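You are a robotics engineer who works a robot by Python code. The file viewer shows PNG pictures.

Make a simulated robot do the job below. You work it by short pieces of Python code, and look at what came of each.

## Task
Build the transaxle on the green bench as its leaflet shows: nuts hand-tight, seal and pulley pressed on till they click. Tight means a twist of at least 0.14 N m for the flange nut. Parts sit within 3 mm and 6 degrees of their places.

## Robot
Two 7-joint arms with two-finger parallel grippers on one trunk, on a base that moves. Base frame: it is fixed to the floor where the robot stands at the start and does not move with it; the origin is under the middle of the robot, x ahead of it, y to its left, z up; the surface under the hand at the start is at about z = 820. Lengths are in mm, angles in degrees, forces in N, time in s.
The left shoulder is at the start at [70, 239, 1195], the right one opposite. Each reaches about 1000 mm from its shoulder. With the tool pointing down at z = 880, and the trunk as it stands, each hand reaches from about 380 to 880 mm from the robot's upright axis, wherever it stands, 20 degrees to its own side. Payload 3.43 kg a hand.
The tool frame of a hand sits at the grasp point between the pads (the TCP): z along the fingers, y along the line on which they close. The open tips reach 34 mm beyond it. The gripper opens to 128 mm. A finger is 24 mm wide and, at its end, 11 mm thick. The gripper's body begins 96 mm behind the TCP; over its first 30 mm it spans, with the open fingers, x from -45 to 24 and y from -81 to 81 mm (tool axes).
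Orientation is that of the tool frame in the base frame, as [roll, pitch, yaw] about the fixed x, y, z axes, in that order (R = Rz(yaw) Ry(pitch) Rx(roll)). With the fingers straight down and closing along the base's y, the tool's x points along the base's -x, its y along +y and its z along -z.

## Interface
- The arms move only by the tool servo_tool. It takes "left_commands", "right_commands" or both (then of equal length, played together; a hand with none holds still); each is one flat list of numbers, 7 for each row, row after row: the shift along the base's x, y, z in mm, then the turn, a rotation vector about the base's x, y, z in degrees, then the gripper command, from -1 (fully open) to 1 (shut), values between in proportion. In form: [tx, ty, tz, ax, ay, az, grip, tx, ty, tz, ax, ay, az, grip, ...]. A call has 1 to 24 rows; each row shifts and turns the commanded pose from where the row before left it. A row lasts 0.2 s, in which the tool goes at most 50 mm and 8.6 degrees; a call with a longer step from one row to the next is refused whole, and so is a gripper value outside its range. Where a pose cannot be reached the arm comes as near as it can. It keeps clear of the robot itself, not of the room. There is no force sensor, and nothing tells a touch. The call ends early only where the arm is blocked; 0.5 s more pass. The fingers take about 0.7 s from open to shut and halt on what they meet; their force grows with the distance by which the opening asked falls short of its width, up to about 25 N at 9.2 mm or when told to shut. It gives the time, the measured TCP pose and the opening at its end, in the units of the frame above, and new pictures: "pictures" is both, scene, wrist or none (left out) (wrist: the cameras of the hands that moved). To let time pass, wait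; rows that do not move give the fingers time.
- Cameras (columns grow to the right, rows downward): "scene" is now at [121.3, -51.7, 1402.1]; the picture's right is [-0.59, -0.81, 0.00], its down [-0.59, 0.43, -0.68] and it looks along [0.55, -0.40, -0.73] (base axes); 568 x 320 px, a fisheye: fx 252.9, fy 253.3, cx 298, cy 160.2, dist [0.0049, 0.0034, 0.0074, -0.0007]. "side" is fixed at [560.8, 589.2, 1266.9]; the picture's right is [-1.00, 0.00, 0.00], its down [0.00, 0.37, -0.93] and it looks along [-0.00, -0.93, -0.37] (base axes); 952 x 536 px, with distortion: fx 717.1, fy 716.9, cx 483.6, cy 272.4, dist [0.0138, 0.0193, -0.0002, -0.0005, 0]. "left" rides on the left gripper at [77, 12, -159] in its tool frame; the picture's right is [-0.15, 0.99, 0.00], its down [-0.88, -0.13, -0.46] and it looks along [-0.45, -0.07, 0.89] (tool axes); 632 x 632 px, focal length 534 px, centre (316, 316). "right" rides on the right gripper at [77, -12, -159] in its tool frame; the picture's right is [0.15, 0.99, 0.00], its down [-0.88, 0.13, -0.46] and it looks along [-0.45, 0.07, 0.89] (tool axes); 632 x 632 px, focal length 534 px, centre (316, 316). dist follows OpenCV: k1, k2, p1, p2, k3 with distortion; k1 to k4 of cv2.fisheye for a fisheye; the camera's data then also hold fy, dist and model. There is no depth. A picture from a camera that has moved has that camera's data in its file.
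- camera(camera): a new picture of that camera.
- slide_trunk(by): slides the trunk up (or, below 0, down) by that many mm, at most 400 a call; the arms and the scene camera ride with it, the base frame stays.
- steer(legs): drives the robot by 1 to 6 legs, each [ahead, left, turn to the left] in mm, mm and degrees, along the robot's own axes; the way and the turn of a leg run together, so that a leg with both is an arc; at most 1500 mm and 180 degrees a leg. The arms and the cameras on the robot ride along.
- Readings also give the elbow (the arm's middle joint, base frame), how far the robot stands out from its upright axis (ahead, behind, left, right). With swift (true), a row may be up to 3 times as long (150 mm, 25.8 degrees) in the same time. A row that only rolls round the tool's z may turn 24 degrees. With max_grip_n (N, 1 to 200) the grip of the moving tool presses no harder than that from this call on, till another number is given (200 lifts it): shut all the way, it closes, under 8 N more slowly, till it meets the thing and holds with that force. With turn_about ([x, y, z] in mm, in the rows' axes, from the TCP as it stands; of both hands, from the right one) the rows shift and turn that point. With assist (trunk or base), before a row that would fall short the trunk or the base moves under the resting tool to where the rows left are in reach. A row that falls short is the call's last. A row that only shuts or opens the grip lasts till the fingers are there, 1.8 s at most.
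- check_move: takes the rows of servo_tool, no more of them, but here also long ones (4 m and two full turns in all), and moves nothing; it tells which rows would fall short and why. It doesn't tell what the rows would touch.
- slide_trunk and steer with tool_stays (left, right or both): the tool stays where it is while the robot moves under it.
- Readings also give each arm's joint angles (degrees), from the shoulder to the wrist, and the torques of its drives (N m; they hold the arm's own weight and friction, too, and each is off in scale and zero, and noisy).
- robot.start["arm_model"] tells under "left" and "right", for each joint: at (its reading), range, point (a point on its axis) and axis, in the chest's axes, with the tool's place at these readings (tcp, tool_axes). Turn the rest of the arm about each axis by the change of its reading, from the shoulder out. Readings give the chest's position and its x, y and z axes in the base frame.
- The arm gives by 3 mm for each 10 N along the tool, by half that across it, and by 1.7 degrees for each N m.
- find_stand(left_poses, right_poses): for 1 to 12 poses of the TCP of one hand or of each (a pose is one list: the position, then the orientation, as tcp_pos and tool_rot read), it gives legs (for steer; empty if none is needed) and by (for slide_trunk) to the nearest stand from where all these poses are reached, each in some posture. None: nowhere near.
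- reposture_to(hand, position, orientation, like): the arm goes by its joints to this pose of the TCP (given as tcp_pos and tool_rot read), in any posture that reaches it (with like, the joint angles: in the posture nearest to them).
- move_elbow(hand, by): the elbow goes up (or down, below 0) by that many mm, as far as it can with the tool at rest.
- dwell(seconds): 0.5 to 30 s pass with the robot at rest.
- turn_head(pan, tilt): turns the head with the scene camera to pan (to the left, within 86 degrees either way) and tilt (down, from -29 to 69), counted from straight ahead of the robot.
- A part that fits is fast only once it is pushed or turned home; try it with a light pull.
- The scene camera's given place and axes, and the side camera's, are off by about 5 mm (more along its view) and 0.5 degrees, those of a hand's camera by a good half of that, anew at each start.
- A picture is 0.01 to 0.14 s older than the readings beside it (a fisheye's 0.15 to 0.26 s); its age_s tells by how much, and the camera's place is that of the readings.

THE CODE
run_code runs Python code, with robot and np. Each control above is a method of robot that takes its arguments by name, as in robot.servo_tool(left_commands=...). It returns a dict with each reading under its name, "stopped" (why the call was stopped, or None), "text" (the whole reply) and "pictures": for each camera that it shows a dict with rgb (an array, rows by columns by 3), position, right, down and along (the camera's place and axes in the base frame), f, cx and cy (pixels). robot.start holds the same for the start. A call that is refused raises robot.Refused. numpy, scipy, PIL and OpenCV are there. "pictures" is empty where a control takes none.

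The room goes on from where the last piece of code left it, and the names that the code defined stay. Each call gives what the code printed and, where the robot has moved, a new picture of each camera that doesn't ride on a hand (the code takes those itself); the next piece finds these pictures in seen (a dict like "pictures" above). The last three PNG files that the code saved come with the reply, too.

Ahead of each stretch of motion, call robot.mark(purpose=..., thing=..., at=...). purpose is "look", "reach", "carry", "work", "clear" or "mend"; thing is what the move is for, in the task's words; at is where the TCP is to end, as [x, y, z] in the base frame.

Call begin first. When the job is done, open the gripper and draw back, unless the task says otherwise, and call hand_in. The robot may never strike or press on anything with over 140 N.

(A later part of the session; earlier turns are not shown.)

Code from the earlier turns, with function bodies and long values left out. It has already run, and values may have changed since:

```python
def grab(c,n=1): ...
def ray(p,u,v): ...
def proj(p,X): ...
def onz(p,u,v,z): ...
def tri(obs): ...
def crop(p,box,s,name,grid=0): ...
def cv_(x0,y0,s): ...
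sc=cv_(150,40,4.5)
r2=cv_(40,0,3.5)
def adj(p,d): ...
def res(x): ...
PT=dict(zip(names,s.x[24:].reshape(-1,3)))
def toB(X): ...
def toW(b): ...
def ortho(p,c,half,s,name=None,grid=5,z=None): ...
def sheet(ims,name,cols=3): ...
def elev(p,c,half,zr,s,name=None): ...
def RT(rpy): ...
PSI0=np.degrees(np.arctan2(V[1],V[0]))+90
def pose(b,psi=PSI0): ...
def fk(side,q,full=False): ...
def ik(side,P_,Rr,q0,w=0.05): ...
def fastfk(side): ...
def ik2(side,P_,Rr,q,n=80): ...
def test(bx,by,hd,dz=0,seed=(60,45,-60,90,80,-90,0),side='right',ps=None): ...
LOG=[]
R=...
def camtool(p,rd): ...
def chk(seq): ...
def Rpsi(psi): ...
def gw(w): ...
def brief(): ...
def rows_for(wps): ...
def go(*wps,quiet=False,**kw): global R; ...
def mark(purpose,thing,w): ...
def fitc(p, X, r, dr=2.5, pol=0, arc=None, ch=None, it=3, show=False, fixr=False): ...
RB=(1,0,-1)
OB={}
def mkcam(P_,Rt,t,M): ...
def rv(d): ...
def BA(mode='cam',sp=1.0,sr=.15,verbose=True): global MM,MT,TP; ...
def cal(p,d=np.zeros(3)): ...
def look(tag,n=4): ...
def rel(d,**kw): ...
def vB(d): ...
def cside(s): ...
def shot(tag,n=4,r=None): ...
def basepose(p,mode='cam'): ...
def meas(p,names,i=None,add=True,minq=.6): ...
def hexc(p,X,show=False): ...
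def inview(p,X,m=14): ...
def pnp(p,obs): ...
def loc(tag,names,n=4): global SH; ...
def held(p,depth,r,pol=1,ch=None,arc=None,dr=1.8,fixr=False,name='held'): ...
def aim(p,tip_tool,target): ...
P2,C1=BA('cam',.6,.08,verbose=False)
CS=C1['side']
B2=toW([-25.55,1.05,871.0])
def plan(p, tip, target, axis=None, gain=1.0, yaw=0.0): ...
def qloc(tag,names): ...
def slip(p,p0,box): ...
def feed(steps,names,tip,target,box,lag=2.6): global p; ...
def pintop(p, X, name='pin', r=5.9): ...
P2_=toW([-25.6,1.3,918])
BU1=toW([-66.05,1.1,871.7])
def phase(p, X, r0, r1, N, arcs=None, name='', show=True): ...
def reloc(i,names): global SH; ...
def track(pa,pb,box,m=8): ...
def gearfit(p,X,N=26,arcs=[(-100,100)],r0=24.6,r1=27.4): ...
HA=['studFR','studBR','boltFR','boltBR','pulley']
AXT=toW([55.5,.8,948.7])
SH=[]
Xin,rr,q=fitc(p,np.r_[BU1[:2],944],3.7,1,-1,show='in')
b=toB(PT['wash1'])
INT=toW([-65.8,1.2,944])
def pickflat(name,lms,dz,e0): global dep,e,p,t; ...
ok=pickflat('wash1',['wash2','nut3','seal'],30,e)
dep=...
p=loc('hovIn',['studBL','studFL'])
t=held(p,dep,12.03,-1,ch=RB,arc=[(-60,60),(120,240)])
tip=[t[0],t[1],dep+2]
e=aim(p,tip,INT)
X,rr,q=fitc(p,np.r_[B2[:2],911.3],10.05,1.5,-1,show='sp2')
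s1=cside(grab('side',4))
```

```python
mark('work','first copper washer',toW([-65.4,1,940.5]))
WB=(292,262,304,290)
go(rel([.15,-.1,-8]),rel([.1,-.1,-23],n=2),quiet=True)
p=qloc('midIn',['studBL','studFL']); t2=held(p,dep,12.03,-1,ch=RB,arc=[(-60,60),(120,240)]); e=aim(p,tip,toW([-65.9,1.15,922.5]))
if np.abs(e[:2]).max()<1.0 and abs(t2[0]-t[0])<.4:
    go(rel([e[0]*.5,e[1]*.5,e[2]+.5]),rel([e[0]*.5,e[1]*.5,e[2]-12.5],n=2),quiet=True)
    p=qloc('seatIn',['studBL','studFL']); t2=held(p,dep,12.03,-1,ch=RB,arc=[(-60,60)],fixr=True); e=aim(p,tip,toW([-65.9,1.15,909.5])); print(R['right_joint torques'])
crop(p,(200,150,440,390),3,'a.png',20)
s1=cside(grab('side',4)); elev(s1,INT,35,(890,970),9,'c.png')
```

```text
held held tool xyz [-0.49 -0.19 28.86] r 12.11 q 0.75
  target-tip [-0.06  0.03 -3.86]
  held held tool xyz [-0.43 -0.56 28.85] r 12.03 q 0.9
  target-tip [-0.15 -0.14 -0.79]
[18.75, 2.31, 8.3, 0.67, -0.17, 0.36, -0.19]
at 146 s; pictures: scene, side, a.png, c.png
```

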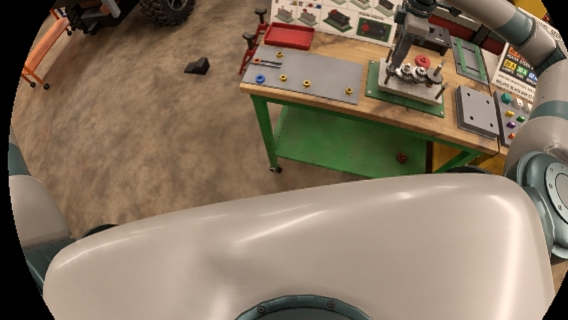

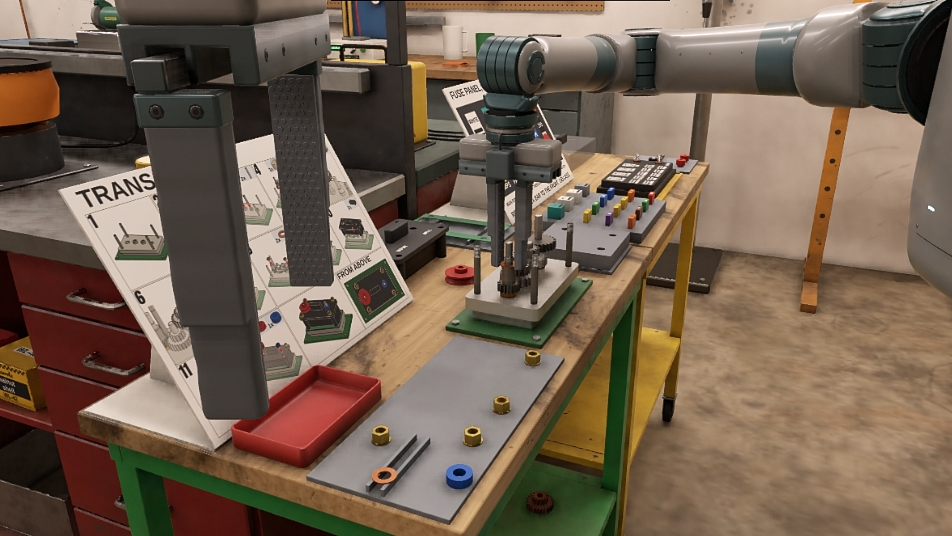

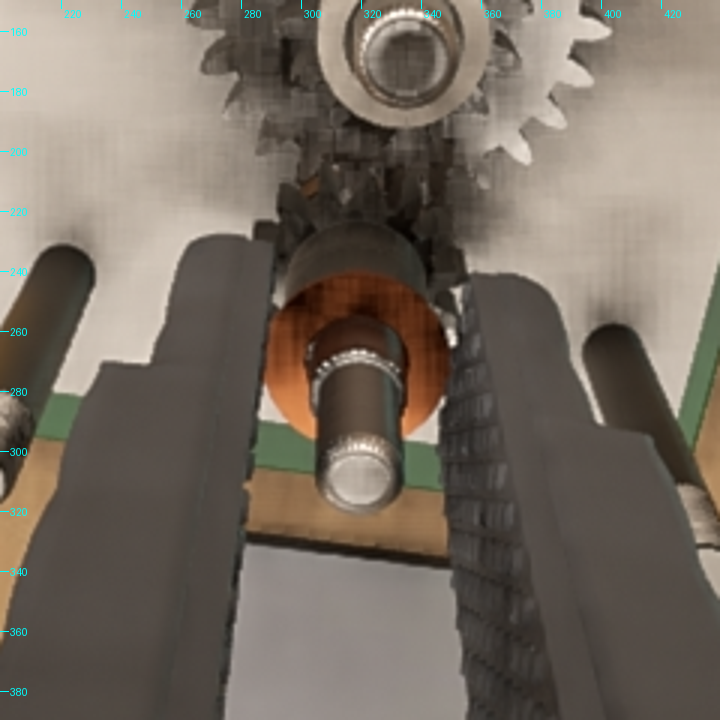

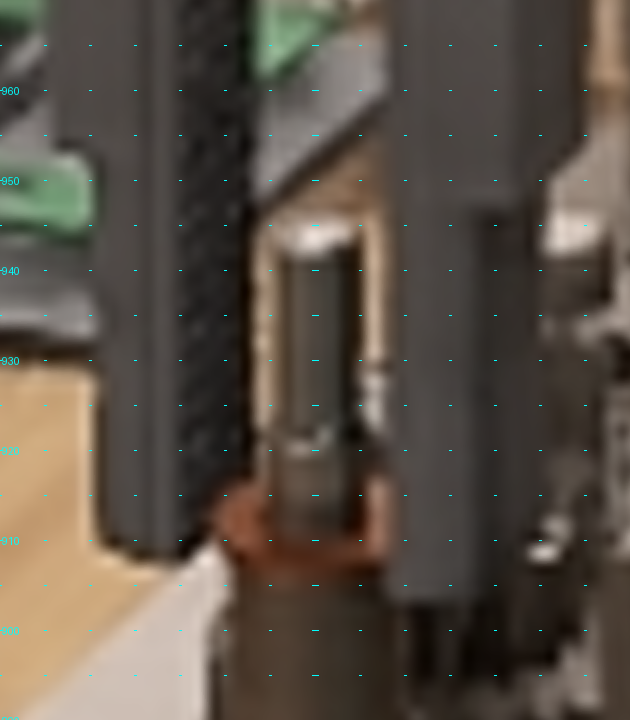

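```python
mark('clear','first copper washer',toW([-66,0,995]))
go(dict(g=gw(33)),rel([0,0,45]),dict(p=toW([-70,0,1000])),quiet=True)
b=toB(PT['wash2']); mark('reach','second copper washer',toW([b[0],b[1],867]))
go(dict(p=toW([-130,-6,1000])),dict(p=toW([-400,-25,945])),dict(p=toW([b[0]+4,b[1]-.5,912])),dict(p=toW([b[0]-.3,b[1]-.8,888]),n=2))
p=loc('preW2',['wash2','nut4','nut3','seal'])
X,rr,q=fitc(p,PT['wash2'],12.05,2,-1,ch=RB); print(rr,q); e=aim(p,[0,0,30.6],X)
s1=cside(grab('side',4)); elev(s1,INT,45,(850,960),8,'c.png')
if q[1]>.6 and np.abs(e[:2]).max()<2.5:
    ok=pickflat('wash2',['nut4','seal'],30.6,e+[0,0,.4])
    if ok and np.abs(e[:2]).max()<.9 and abs(e[2])<1.1:
        go(dict(g=1.0)); p=loc('gripW2',['nut4','seal']); dep=p['tcp'][2]-836.4; print('dep',dep); t=held(p,dep,12.03,-1,ch=RB,arc=[(-60,60),(120,240)])
crop(p,(100,50,632,400),2,'a.png',20)
```

```text
t 150.6 tcpB [-453.26  -24.99  887.1 ] cmdB [-454.04  -26.96  888.  ] rotErr(uvz) [-0.1  0.  -0.1] w 33.0 q [79.0, 10.1, -84.2, 78.8, 78.5, -91.5, 1.7] tq [29.96, -1.72, 8.81, 2.21, -0.01, 0.22, -0.23] stop None
   wash2 [-0.37 -0.08] 11.97 1.0 
   nut4 [-0.18  0.08] 5.41 0.86 
   seal [-0.26 -0.36] 13.05 0.99 
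  pnp n 3 rms px 0.04 tcp [-452.39  -25.4   886.65] true-cmd [ 1.66  1.56 -1.35] tilt [-0.06 -0.14]
11.926380146460131 (0.10022100391460675, 1.0)
  target-tip [ -1.31  -0.68 -19.91]
t 151.8 tcpB [-454.82  -26.66  867.2 ] cmdB [-454.83  -27.43  868.49] rotErr(uvz) [-0.2 -0.1 -0.1] w 30.9 q [77.6, 9.7, -84.8, 77.7, 77.3, -90.3, 1.2] tq [29.48, -1.05, 8.88, 2.22, -0.13, 0.27, -0.13] stop None
   nut4 [0.19 0.03] 5.37 0.87 
   seal [0.36 0.66] 12.92 0.99 
  pnp n 2 rms px 0.1 tcp [-454.34  -25.98  867.45] true-cmd [ 0.49  1.46 -1.05] tilt [ 0.05 -0.2 ]
11.966556448860802 (0.050060490395305024, 1.0)
  target-tip [ 0.64 -0.04 -0.7 ]
t 152.3 tcpB [-454.78  -26.75  866.9 ] cmdB [-454.83  -27.43  868.49] rotErr(uvz) [-0.2 -0.2 -0.2] w 22.8 q [77.6, 9.6, -84.8, 77.6, 77.3, -90.4, 1.2] tq [29.98, -2.21, 8.49, 2.55, 0.03, 0.21, -0.12] stop None
   nut4 [ 0.18 -0.08] 5.34 0.81 
   seal [0.25 0.56] 12.92 0.98 
  pnp n 2 rms px 0.15 tcp [-454.28  -25.98  867.16] true-cmd [ 0.55  1.45 -1.34] tilt [ 0.15 -0.21]
dep 30.75596529503946
  held held tool xyz [ 0.51 -0.19 30.76] r 11.96 q 1.0
at 152 s; pictures: scene, side, c.png, a.png
```

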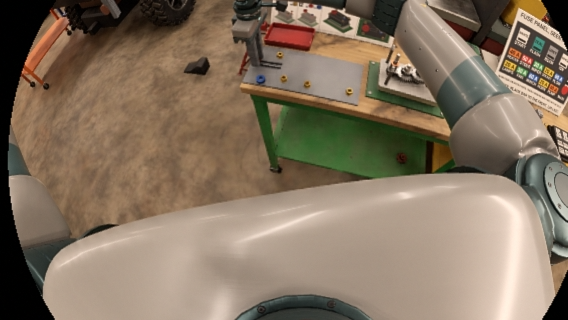

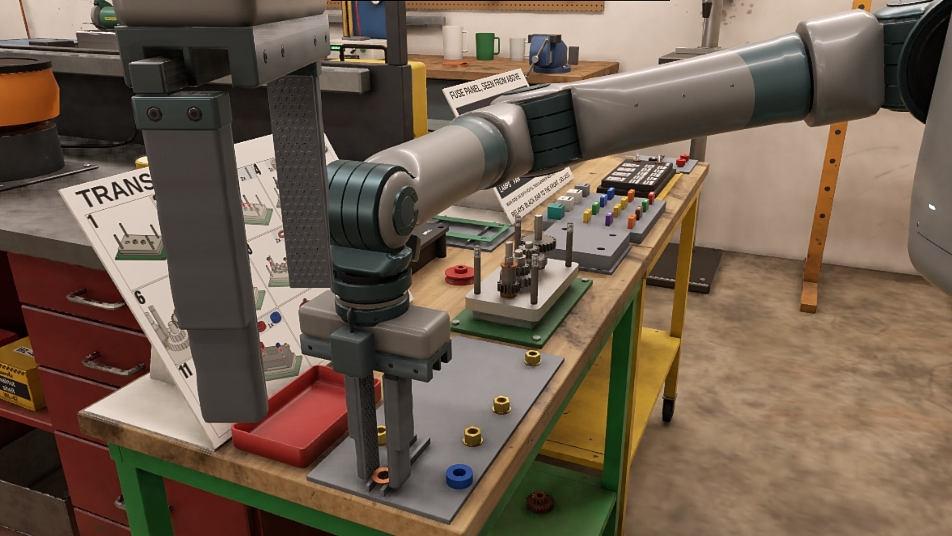

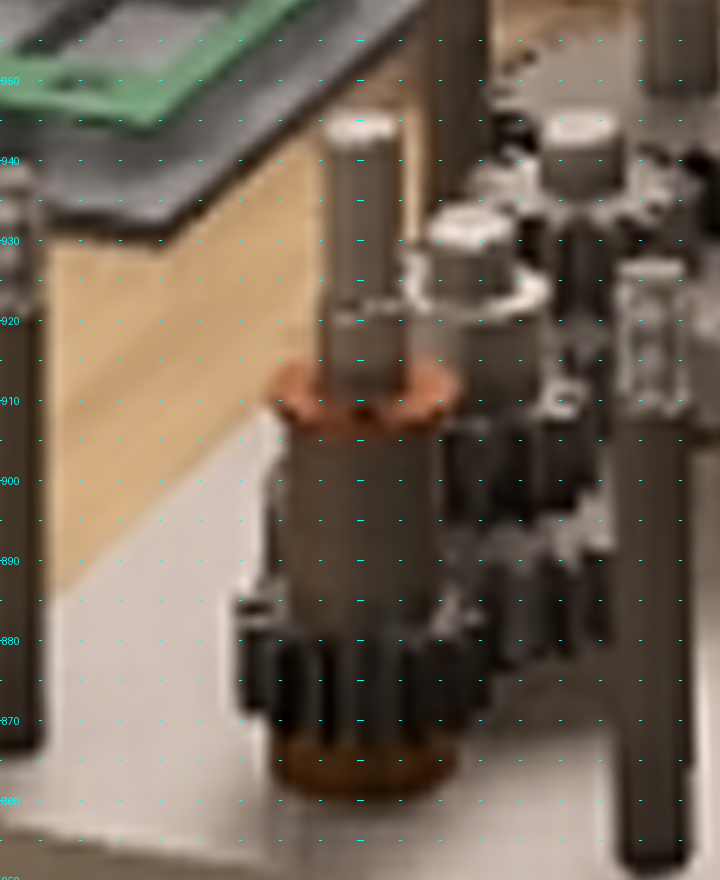

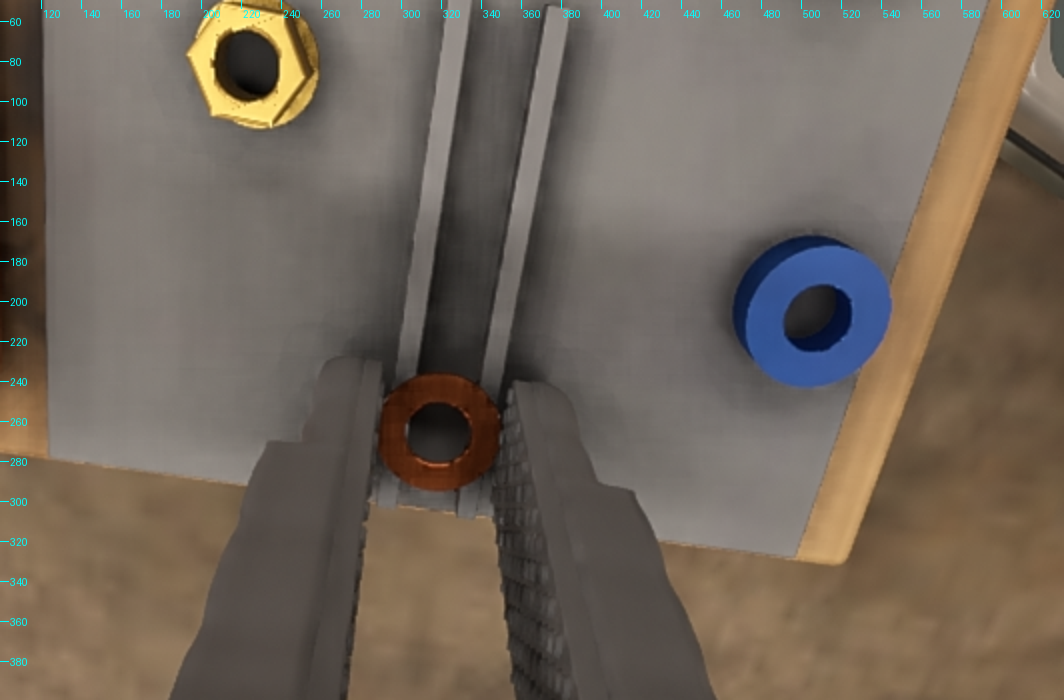

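```python
mark('carry','second copper washer',toW([55.2,.8,944.5]))
go(rel([0,0,10]),rel([0,0,50]),dict(p=toW([-390,-20,965])),dict(p=toW([-140,-2,1005])),dict(p=toW([35,0,1006])),dict(p=toW([53.5,-.2,998])),dict(p=toW([55,-.2,988])))
p=loc('hovAx',HA); t=held(p,dep,12.0,-1,ch=RB,arc=[(-60,60),(120,240)]); tip=[t[0],t[1],dep+2]; e=aim(p,tip,AXT)
X,rr,q=fitc(p,AXT,3.8,.9,0,arc=[(100,260)],fixr=True,show='ax'); print(toB(X),q)
crop(p,(200,150,440,390),3.5,'a.png',20); sheet(SH,'b.png',7)
```

```text
t 157.0 tcpB [ 55.91   1.8  988.3 ] cmdB [ 55.   -0.2 988. ] rotErr(uvz) [-0.2 -0.1 -0.1] w 22.8 q [79.4, 77.2, -72.4, 118.4, 91.4, -97.6, -25.2] tq [16.3, 2.98, 9.01, -0.28, -0.04, 0.11, -0.09] stop None
   studFR [0.51 0.18] 4.0 1.0 
   studBR [0.44 0.42] 4.0 1.0 
   boltFR [0.52 0.23] 87.2 1.0 
   boltBR [0.4  0.46] 86.94 1.0 
   pulley [0.34 0.54] 5.14 1.0 
  pnp n 5 rms px 0.11 tcp [ 55.77   1.37 988.03] true-cmd [0.77 1.57 0.03] tilt [ 0.07 -0.23]
  held held tool xyz [ 0.41 -0.28 30.76] r 11.93 q 1.0
  target-tip [-0.72 -0.71 -6.57]
[ 54.96   0.59 948.7 ] (0.08065296530232091, 0.8148148148148148)
at 157 s; pictures: scene, side, a.png
```

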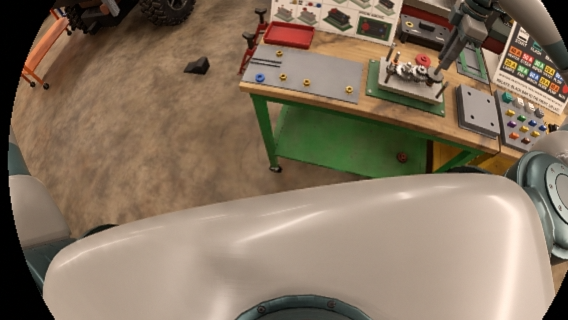

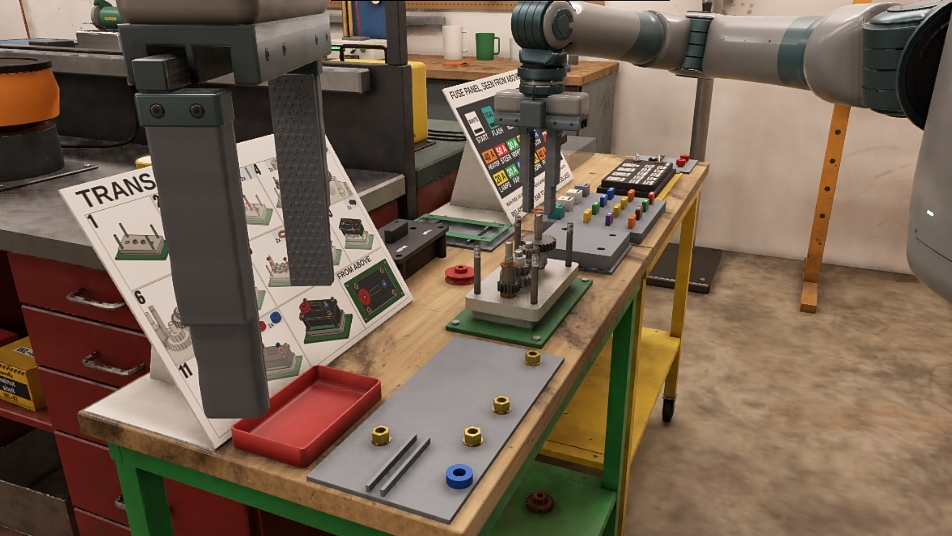

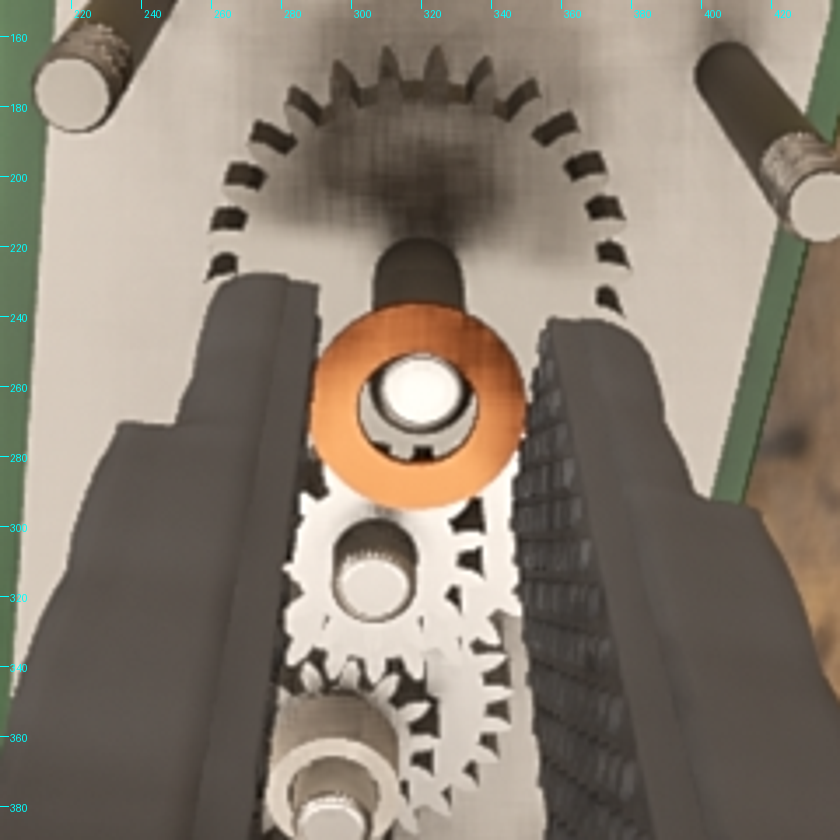

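```python
mark('work','second copper washer',toW([55.1,.8,945]))
AXT=toW([55.35,.75,948.7])
go(rel([-.6,-.5,-5]),quiet=True); p=qloc('hovAxb',HA); e=aim(p,tip,AXT)
if np.abs(e[:2]).max()<1.1:
    go(rel([e[0]*.5,e[1]*.5,e[2]+.5]),rel([e[0]*.5,e[1]*.5,e[2]-5.5]),quiet=True)
    p=qloc('inAx',HA); t2=held(p,dep,11.95,-1,ch=RB,arc=[(-60,60),(120,240)]); e=aim(p,tip,AXT)
    if abs(t2[0]-t[0])<.4 and e[2]>3.5:
        go(rel([e[0]*.3,e[1]*.3,945.0-p['tcp'][2]],step=12),quiet=True); p=qloc('seatAx',HA); print(toB(p['tcp']),vB(p['tcp']-p['cmd']),R['right_joint torques']); t2=held(p,dep,11.95,-1,ch=RB,arc=[(-60,60)],fixr=True)
crop(p,(200,150,440,390),3,'a.png',20)
```

```text
target-tip [-0.26  0.3  -1.02]
  held held tool xyz [ 0.42 -0.25 30.76] r 11.93 q 1.0
  target-tip [ 0.22 -0.01  5.55]
[ 55.1   -0.06 944.93] [ 0.76  0.49 -0.63] [14.59, 4.97, 8.07, 1.34, 0.06, 0.35, -0.22]
  held held tool xyz [ 0.44 -0.2  30.76] r 11.95 q 1.0
at 159 s; pictures: scene, side, a.png
```

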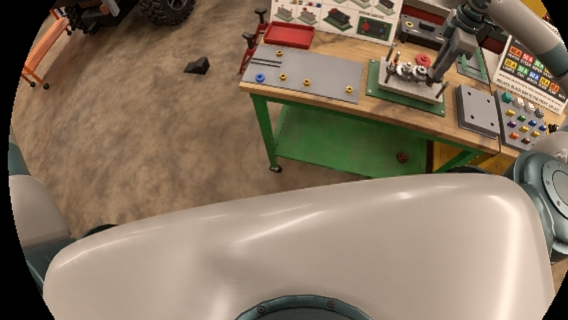

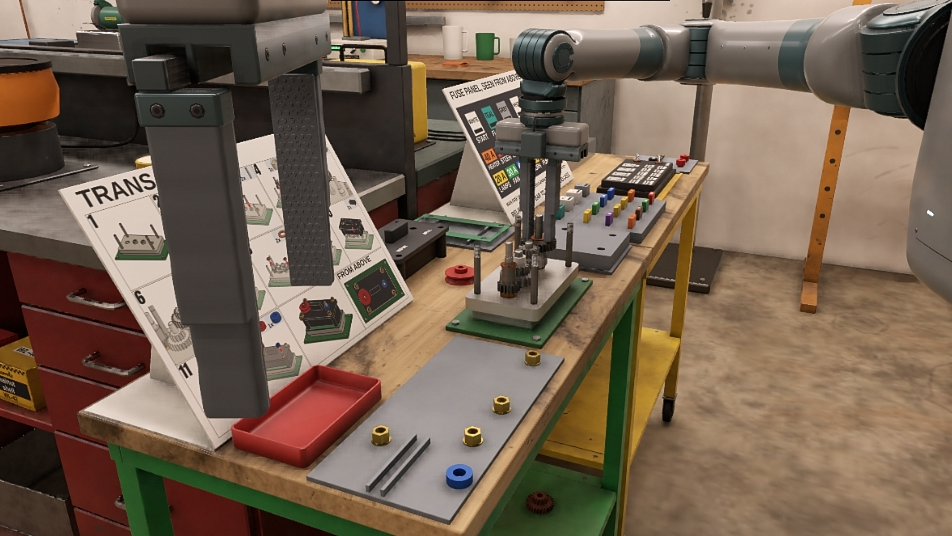

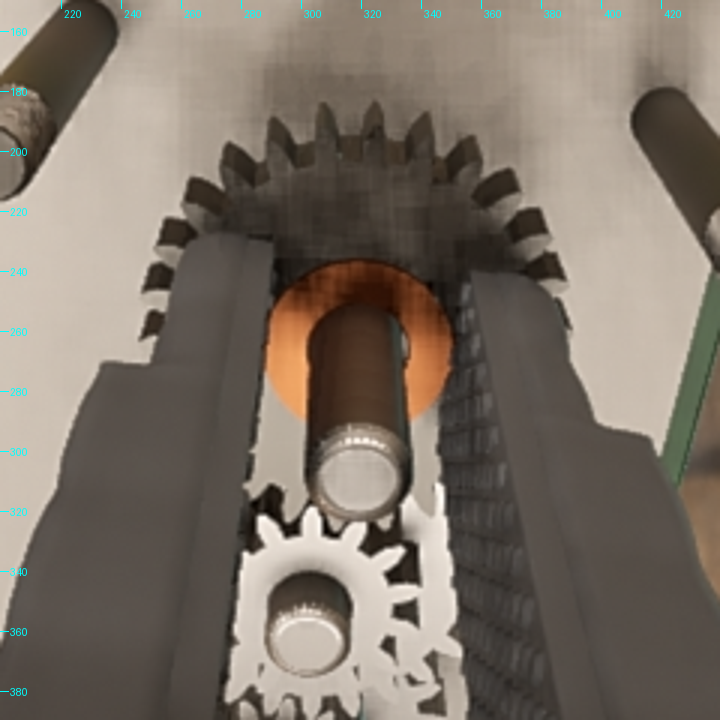

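```python
mark('clear','second copper washer',toW([55,0,1005]))
go(dict(g=gw(36)),rel([0,0,45]),dict(p=toW([62,5,1008])),quiet=True)
p=loc('aboveW2',HA); crop(p,(150,60,500,410),2.5,'c.png',20)
L={l['tag']:l for l in LOG}
q0=pnp(LOG[0],{n:uv for (j,n),uv in OB.items() if j==0})
im1=ortho(q0,toW([240,230,836]),(170,150),3.2,grid=10); im2=ortho(cal(L['preAx']),toW([280,170,836]),(100,60),5,grid=10)
sheet([im1,im2],'a.png',2)
SC=C1['scene']
for nm,s_,c_ in[('fuse bl',(513.5,223),sc(1103,367)),('fuse tl',(443,89),sc(1078,25)),('fuse tr',(521,68),sc(1421,47)),('leaf br',(413,300),sc(638,430)),('leaf tr',(318,122),sc(598,42))]:
    X,er=tri([(CS,*s_),(SC,*c_)]); print(nm,toB(X),np.round(er,1))
print('fuse bl by hand cam',toB(onz(q0,*r2(100,537),824)),toB(onz(cal(L['preAx']),84,31.5,824)))
```

```text
studFR [0.2  0.44] 3.97 1.0 
   studBR [0.18 0.31] 3.93 0.99 
   boltFR [-0.08  0.5 ] 86.12 1.0 
   boltBR [-0.16  0.41] 85.88 1.0 
   pulley [-0.11  0.31] 5.13 1.0 
  pnp n 5 rms px 0.17 tcp [  63.82    6.34 1007.82] true-cmd [ 1.82  1.34 -0.18] tilt [-0.12 -0.02]
Traceback (most recent call last):
  File "code72", line 6, in <module>
    q0=pnp(LOG[0],{n:uv for (j,n),uv in OB.items() if j==0})
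  File "code24", line 20, in pnp
    print('  pnp n',len(ns),'rms px',round(float(np.std(s.fun[6:])*.35),2),'tcp',toB(q['tcp']),'true-cmd',vB(q['tcp']-p['cmd']),'tilt',vB(q['Rt'][:,2])[:2]*57.3)
                                                                                                                      ~^^^^^^^
KeyError: 'cmd'
at 161 s; pictures: scene, side, c.png
```

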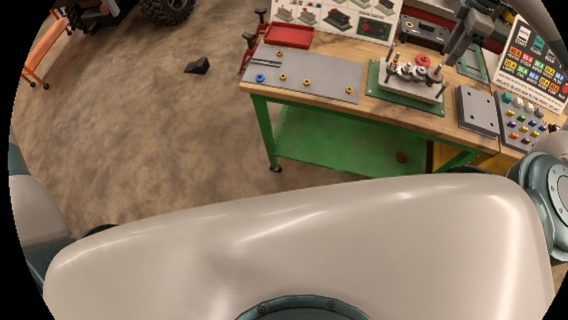

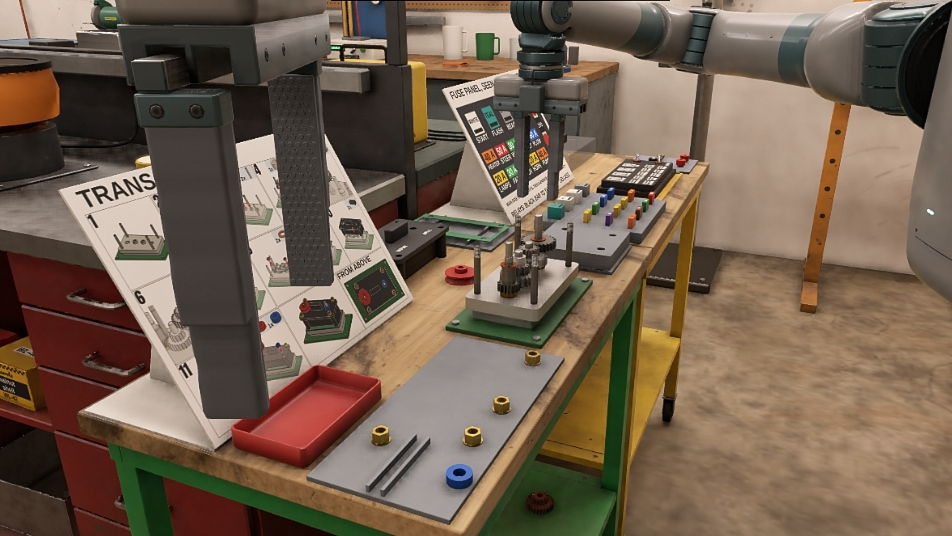

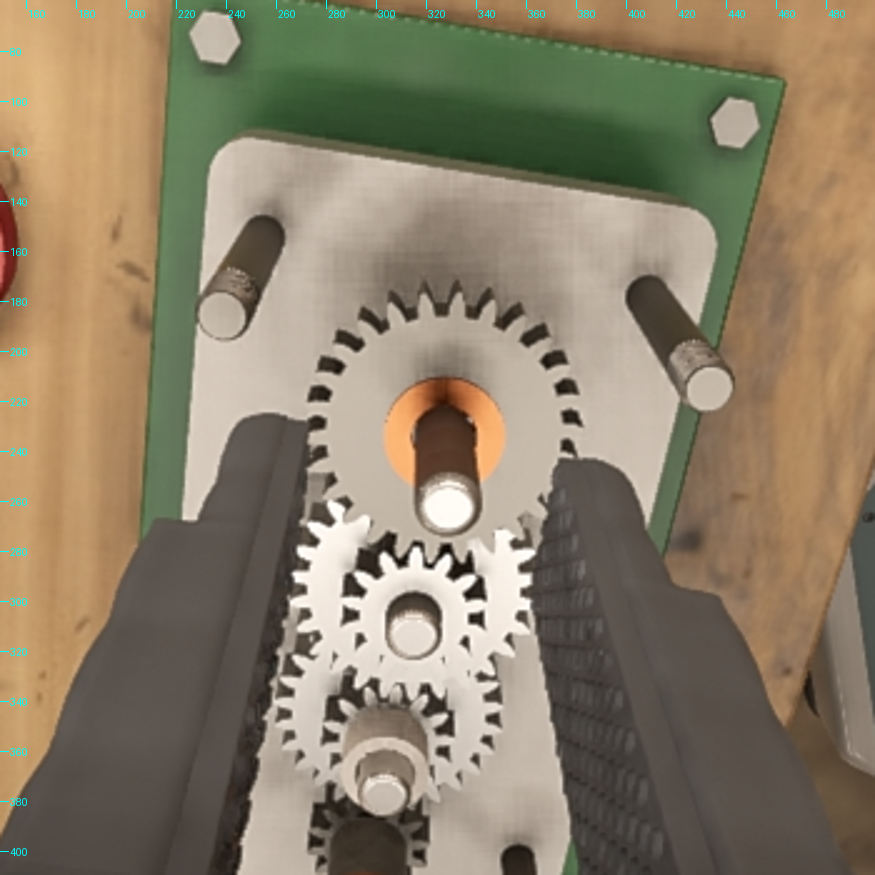

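```python
LOG[0]['cmd']=np.array(LOG[0]['rd']['right_tcp_pos'])
q0=pnp(LOG[0],{n:uv for (j,n),uv in OB.items() if j==0})
im1=ortho(q0,toW([240,230,836]),(170,150),3.2,grid=10); im2=ortho(cal(L['preAx']),toW([280,170,836]),(100,60),5,grid=10)
sheet([im1,im2],'a.png',2)
SC=C1['scene']
for nm,s_,c_ in[('fuse bl',(513.5,223),sc(1103,367)),('fuse tl',(443,89),sc(1078,25)),('fuse tr',(521,68),sc(1421,47)),('leaf br',(413,300),sc(638,430)),('leaf tr',(318,122),sc(598,42))]:
    X,er=tri([(CS,*s_),(SC,*c_)]); print(nm,toB(X),np.round(er,1))
print('fuse bl by hand cam',toB(onz(q0,*r2(100,537),824)),toB(onz(cal(L['preAx']),84,31.5,824)))
ortho(q0,toW([66,240,875.1]),(120,80),6,'b.png',grid=10)
```

```text
pnp n 21 rms px 0.18 tcp [ 170.18   32.24 1157.5 ] true-cmd [-0.03  0.48 -0.2 ] tilt [-0.04 -0.08]
fuse bl [355.9  157.43 828.83] [1.5 1.5]
fuse tl [ 349.61  306.12 1085.59] [0.6 0.6]
fuse tr [ 777.55  305.93 1086.3 ] [1.7 1.7]
leaf br [-55.46 161.64 824.12] [0.3 0.3]
leaf tr [ -53.17  310.89 1084.25] [0.5 0.5]
fuse bl by hand cam [351.78 161.12 824.  ] [352.7  158.71 824.  ]
at 161 s; pictures: b.png
```

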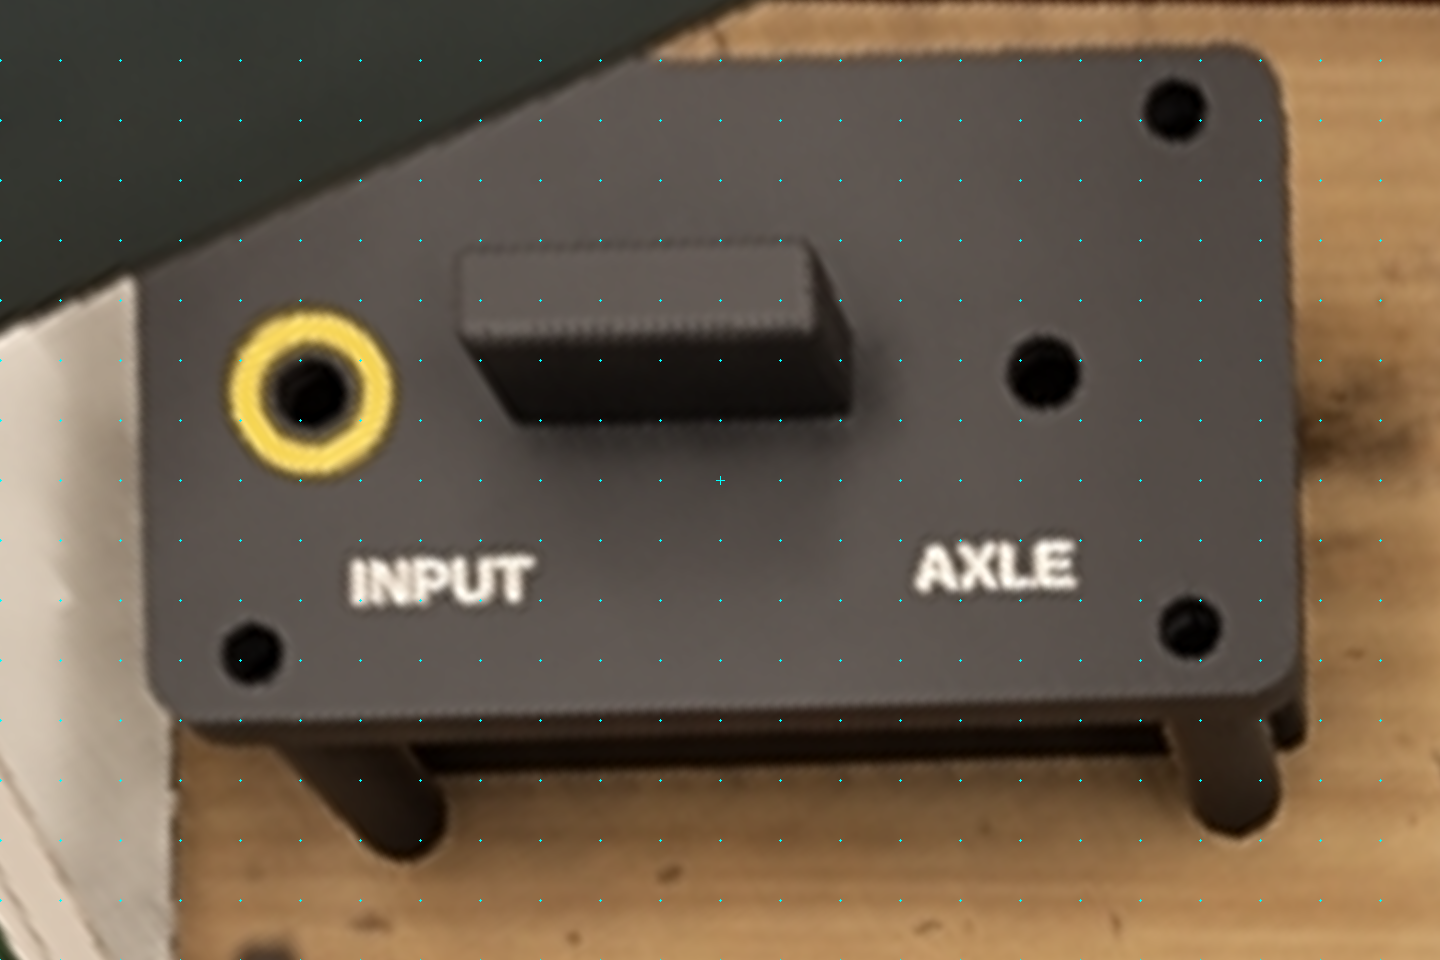

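View /workdir/runs/start0/a.png

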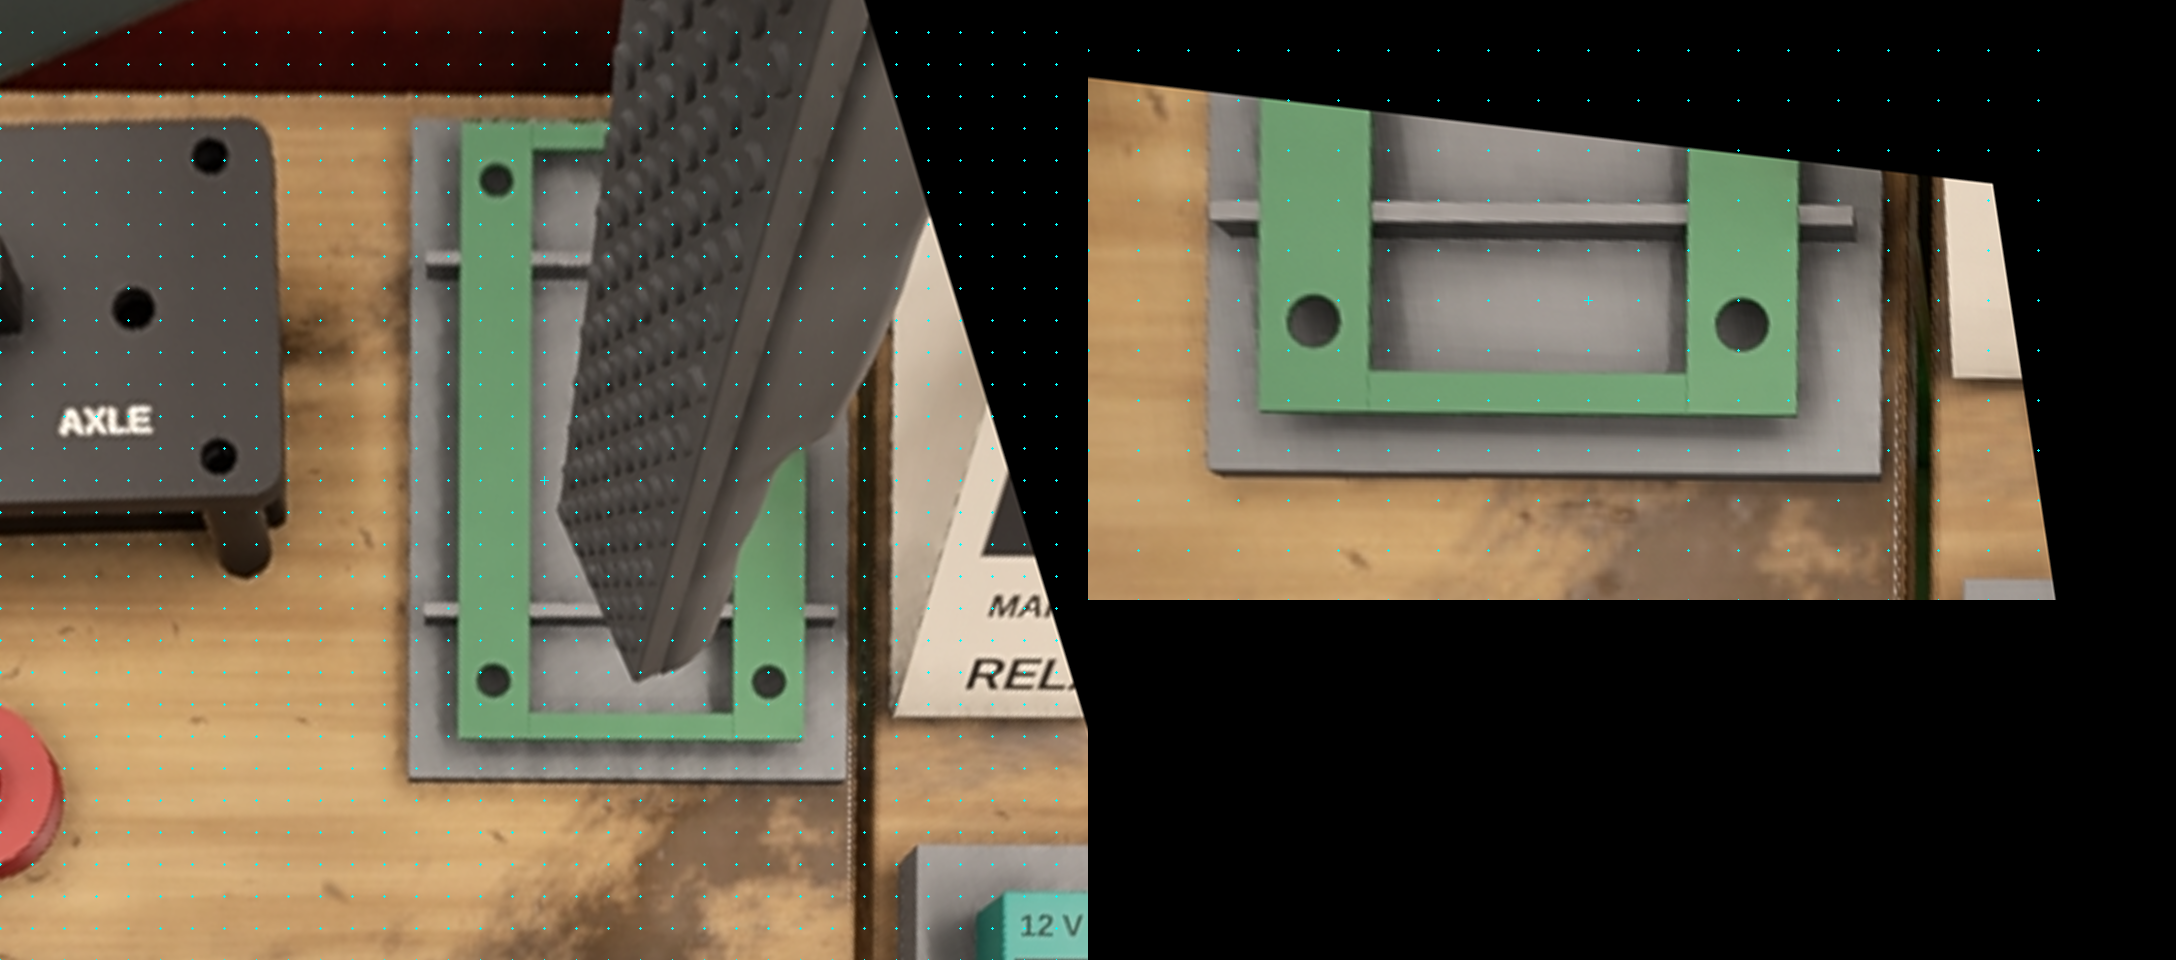

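```python
RG=Rpsi(PSI0-90-.35)
wps=[dict(p=toW([160,110,1000]),R=Rpsi(PSI0-55),g=gw(116)),dict(p=toW([250,215,965]),R=RG),dict(p=toW([264,243,935])),dict(p=toW([265.5,245,905]),n=2)]
rows,*_=rows_for(wps+[dict(p=toW([267.5,245,865]))]); print(len(rows),robot.check_move(right_commands=[float(x) for r_ in rows for x in r_])['text'])
mark('reach','gasket',toW([267.5,245,865.5]))
go(*wps)
p=look('preGas'); print(toB(p['tcp']),vB(p['Rt'][:,2])*57.3); SH=[]
GH={}
for n,b in dict(FL=(224.4,167),FR=(310.3,166.5),BL=(225.2,323),BR=(311.2,322.5)).items():
    X=toW([*b,835.5])
    if inview(p,X,5): X,rr,q=fitc(p,X,5.4,3,1,ch=(-1,2,-1),show=n); print(n,toB(X),rr,q); GH[n]=X
crop(p,(0,0,632,480),2.2,'a.png',20); sheet(SH,'b.png',4)
```

```text
16 every row is in reach
t 165.3 tcpB [266.18 245.78 906.  ] cmdB [265.5 245.  905. ] rotErr(uvz) [-0.   -0.1  -0.15] w 116.3 q [77.3, 60.8, -72.3, 41.1, 81.0, -89.3, 3.6] tq [21.49, 4.47, 5.47, 2.28, -0.03, 0.22, -0.07] stop None
[266.23 246.64 906.23] [  0.13   0.03 -57.3 ]
FL [224.13 166.72 835.5 ] 5.292403802142069 (0.002955028414509009, 1.0)
FR [310.22 166.16 835.5 ] 5.332563072573306 (0.004756326280250356, 0.8)
BL [225.12 323.07 835.5 ] 5.130566469141291 (0.05086263740717234, 0.9777777777777777)
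BR [311.36 322.57 835.5 ] 5.1256951152043095 (0.04952434290857566, 0.9777777777777777)
at 165 s; pictures: scene, side, a.png, b.png
```

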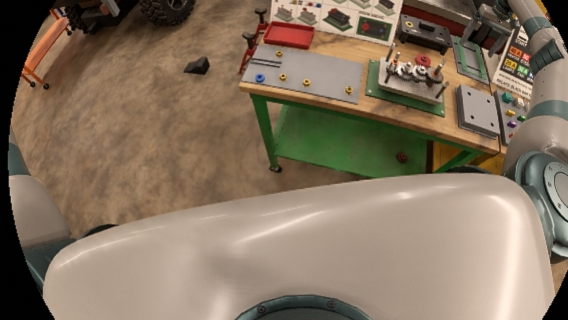

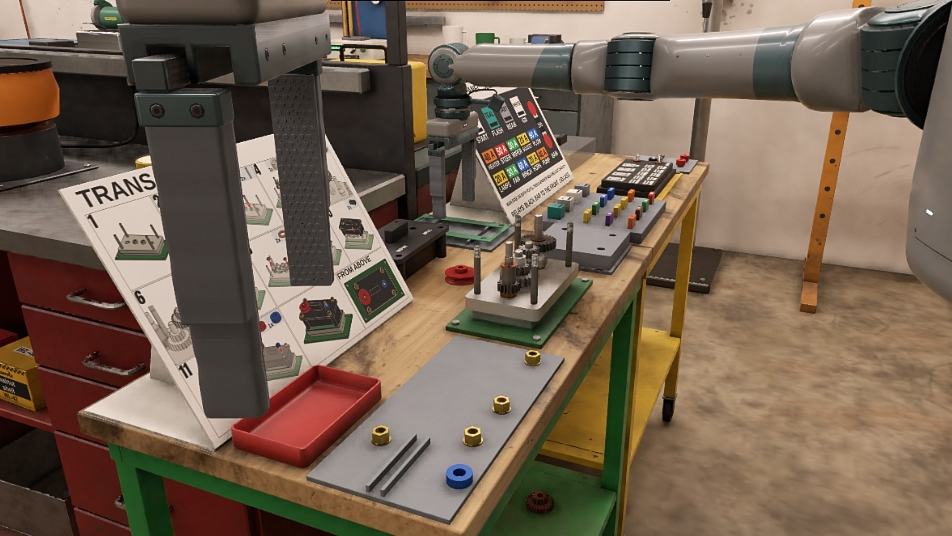

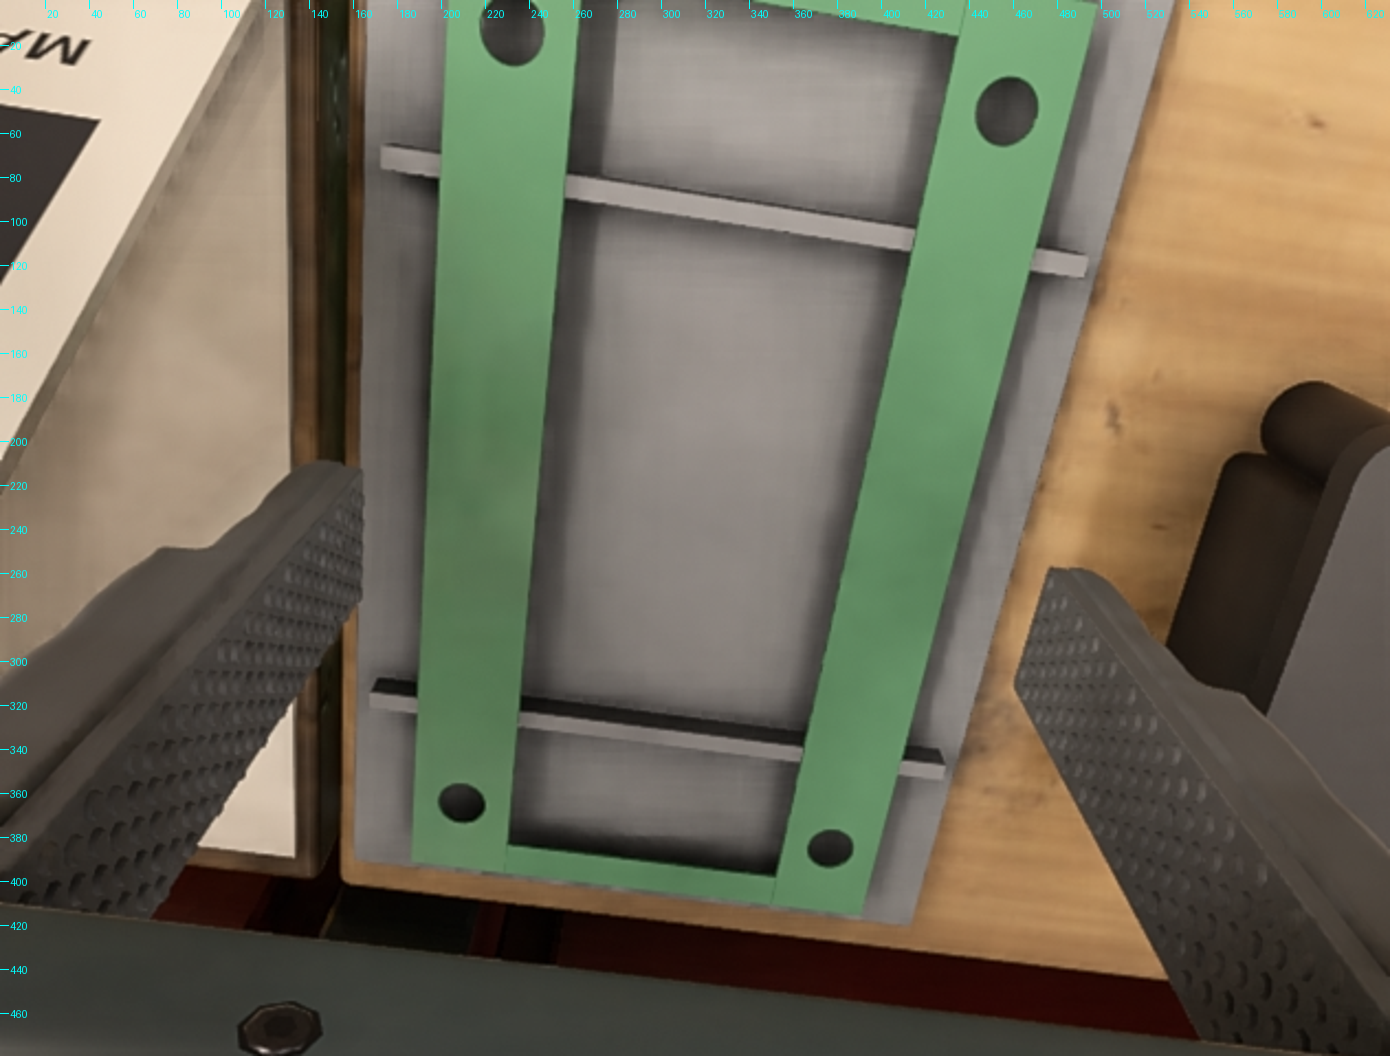

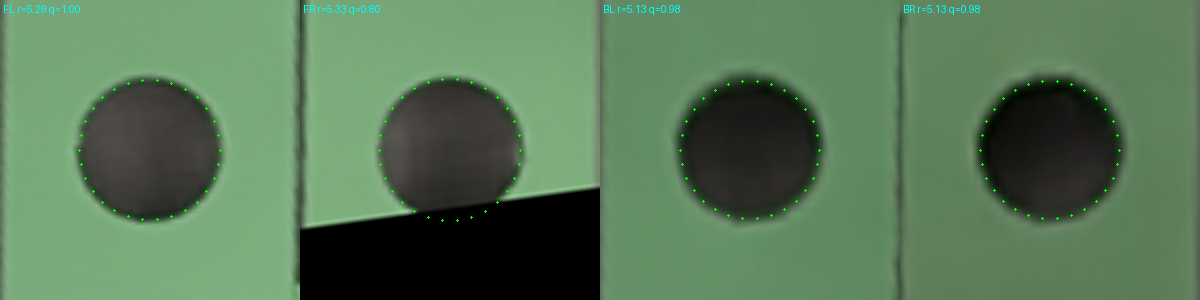

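```python
GC=np.mean(list(GH.values()),0); GC[2]=835.9
e=aim(p,[0,0,29.5],GC)
go(rel([e[0]*.9,e[1]*.8,e[2]+15]),rel([e[0]*.9,e[1]*.8,e[2]],n=2))
def gasholes(p,z=None,dep=None,prev=None):
    out={}
    for n,(x,y) in dict(a=(78,-43),b=(78,43),c=(-78,-43),d=(-78,43)).items():
        if prev is not None and n in prev: x,y=prev[n][:2]
        X=p['tcp']+p['Rt']@np.array([x,y,dep])
        X,rr,q=fitc(p,X,5.3,2.5 if prev is None else 1.2,1,ch=(-1,2,-1),show=n,fixr=True); out[n]=p['Rt'].T@(X-p['tcp']); print(' ',n,out[n],round(q[1],2))
    return out
p=look('atGas'); SH=[]; dep=p['tcp'][2]-835.9; print('dep',dep); gh=gasholes(p,dep=dep)
if abs(gh['a'][1]+gh['b'][1])<4 and abs(gh['a'][0]+gh['b'][0]-156)<5 and 27.5<dep<31:
    go(dict(g=1.0)); p=look('gripGas'); dep=p['tcp'][2]-835.9; print('dep',dep)
    mark('carry','gasket',toW([1.3,1,897]))
    go(rel([0,0,10]),rel([-2,0,45],n=2))
    p=look('liftGas'); SH=[]; gh=gasholes(p,dep=dep)
crop(p,(0,0,632,480),2.2,'a.png',20); sheet(SH,'b.png',4)
```

```text
target-tip [  1.41  -2.03 -40.83]
t 166.3 tcpB [266.32 243.98 863.9 ] cmdB [266.77 243.38 864.17] rotErr(uvz) [-0.   -0.1  -0.15] w 116.3 q [72.8, 60.0, -71.3, 39.6, 81.7, -85.5, 2.8] tq [22.79, 6.2, 5.14, 1.51, -0.03, 0.24, -0.01] stop None
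dep 28.284807891605055
  a [ 77.69 -42.95  28.28] 0.82
  b [77.94 42.68 28.29] 1.0
  c [-77.78 -42.73  28.28] 0.86
  d [-77.74  43.16  28.28] 0.88
t 167.1 tcpB [266.25 244.39 863.9 ] cmdB [266.77 243.38 864.17] rotErr(uvz) [-0.   -0.1  -0.15] w 107.2 q [72.8, 59.8, -71.3, 39.3, 81.7, -85.5, 2.6] tq [20.85, 6.52, 4.62, 1.51, -0.08, 0.32, -0.1] stop None
dep 28.291489699910812
t 168.2 tcpB [265.85 243.56 908.5 ] cmdB [264.77 243.38 909.17] rotErr(uvz) [-0.1   0.   -0.15] w 107.2 q [78.0, 61.3, -73.8, 42.0, 82.0, -89.4, 4.1] tq [21.99, 3.86, 5.93, 0.77, -0.11, 0.14, -0.17] stop None
  a [ 77.7  -43.13  28.29] 0.8
  b [78.05 42.45 28.29] 1.0
  c [-77.74 -43.09  28.29] 0.51
  d [-78.03  43.1   28.29] 0.51
at 168 s; pictures: scene, side, a.png, b.png
```

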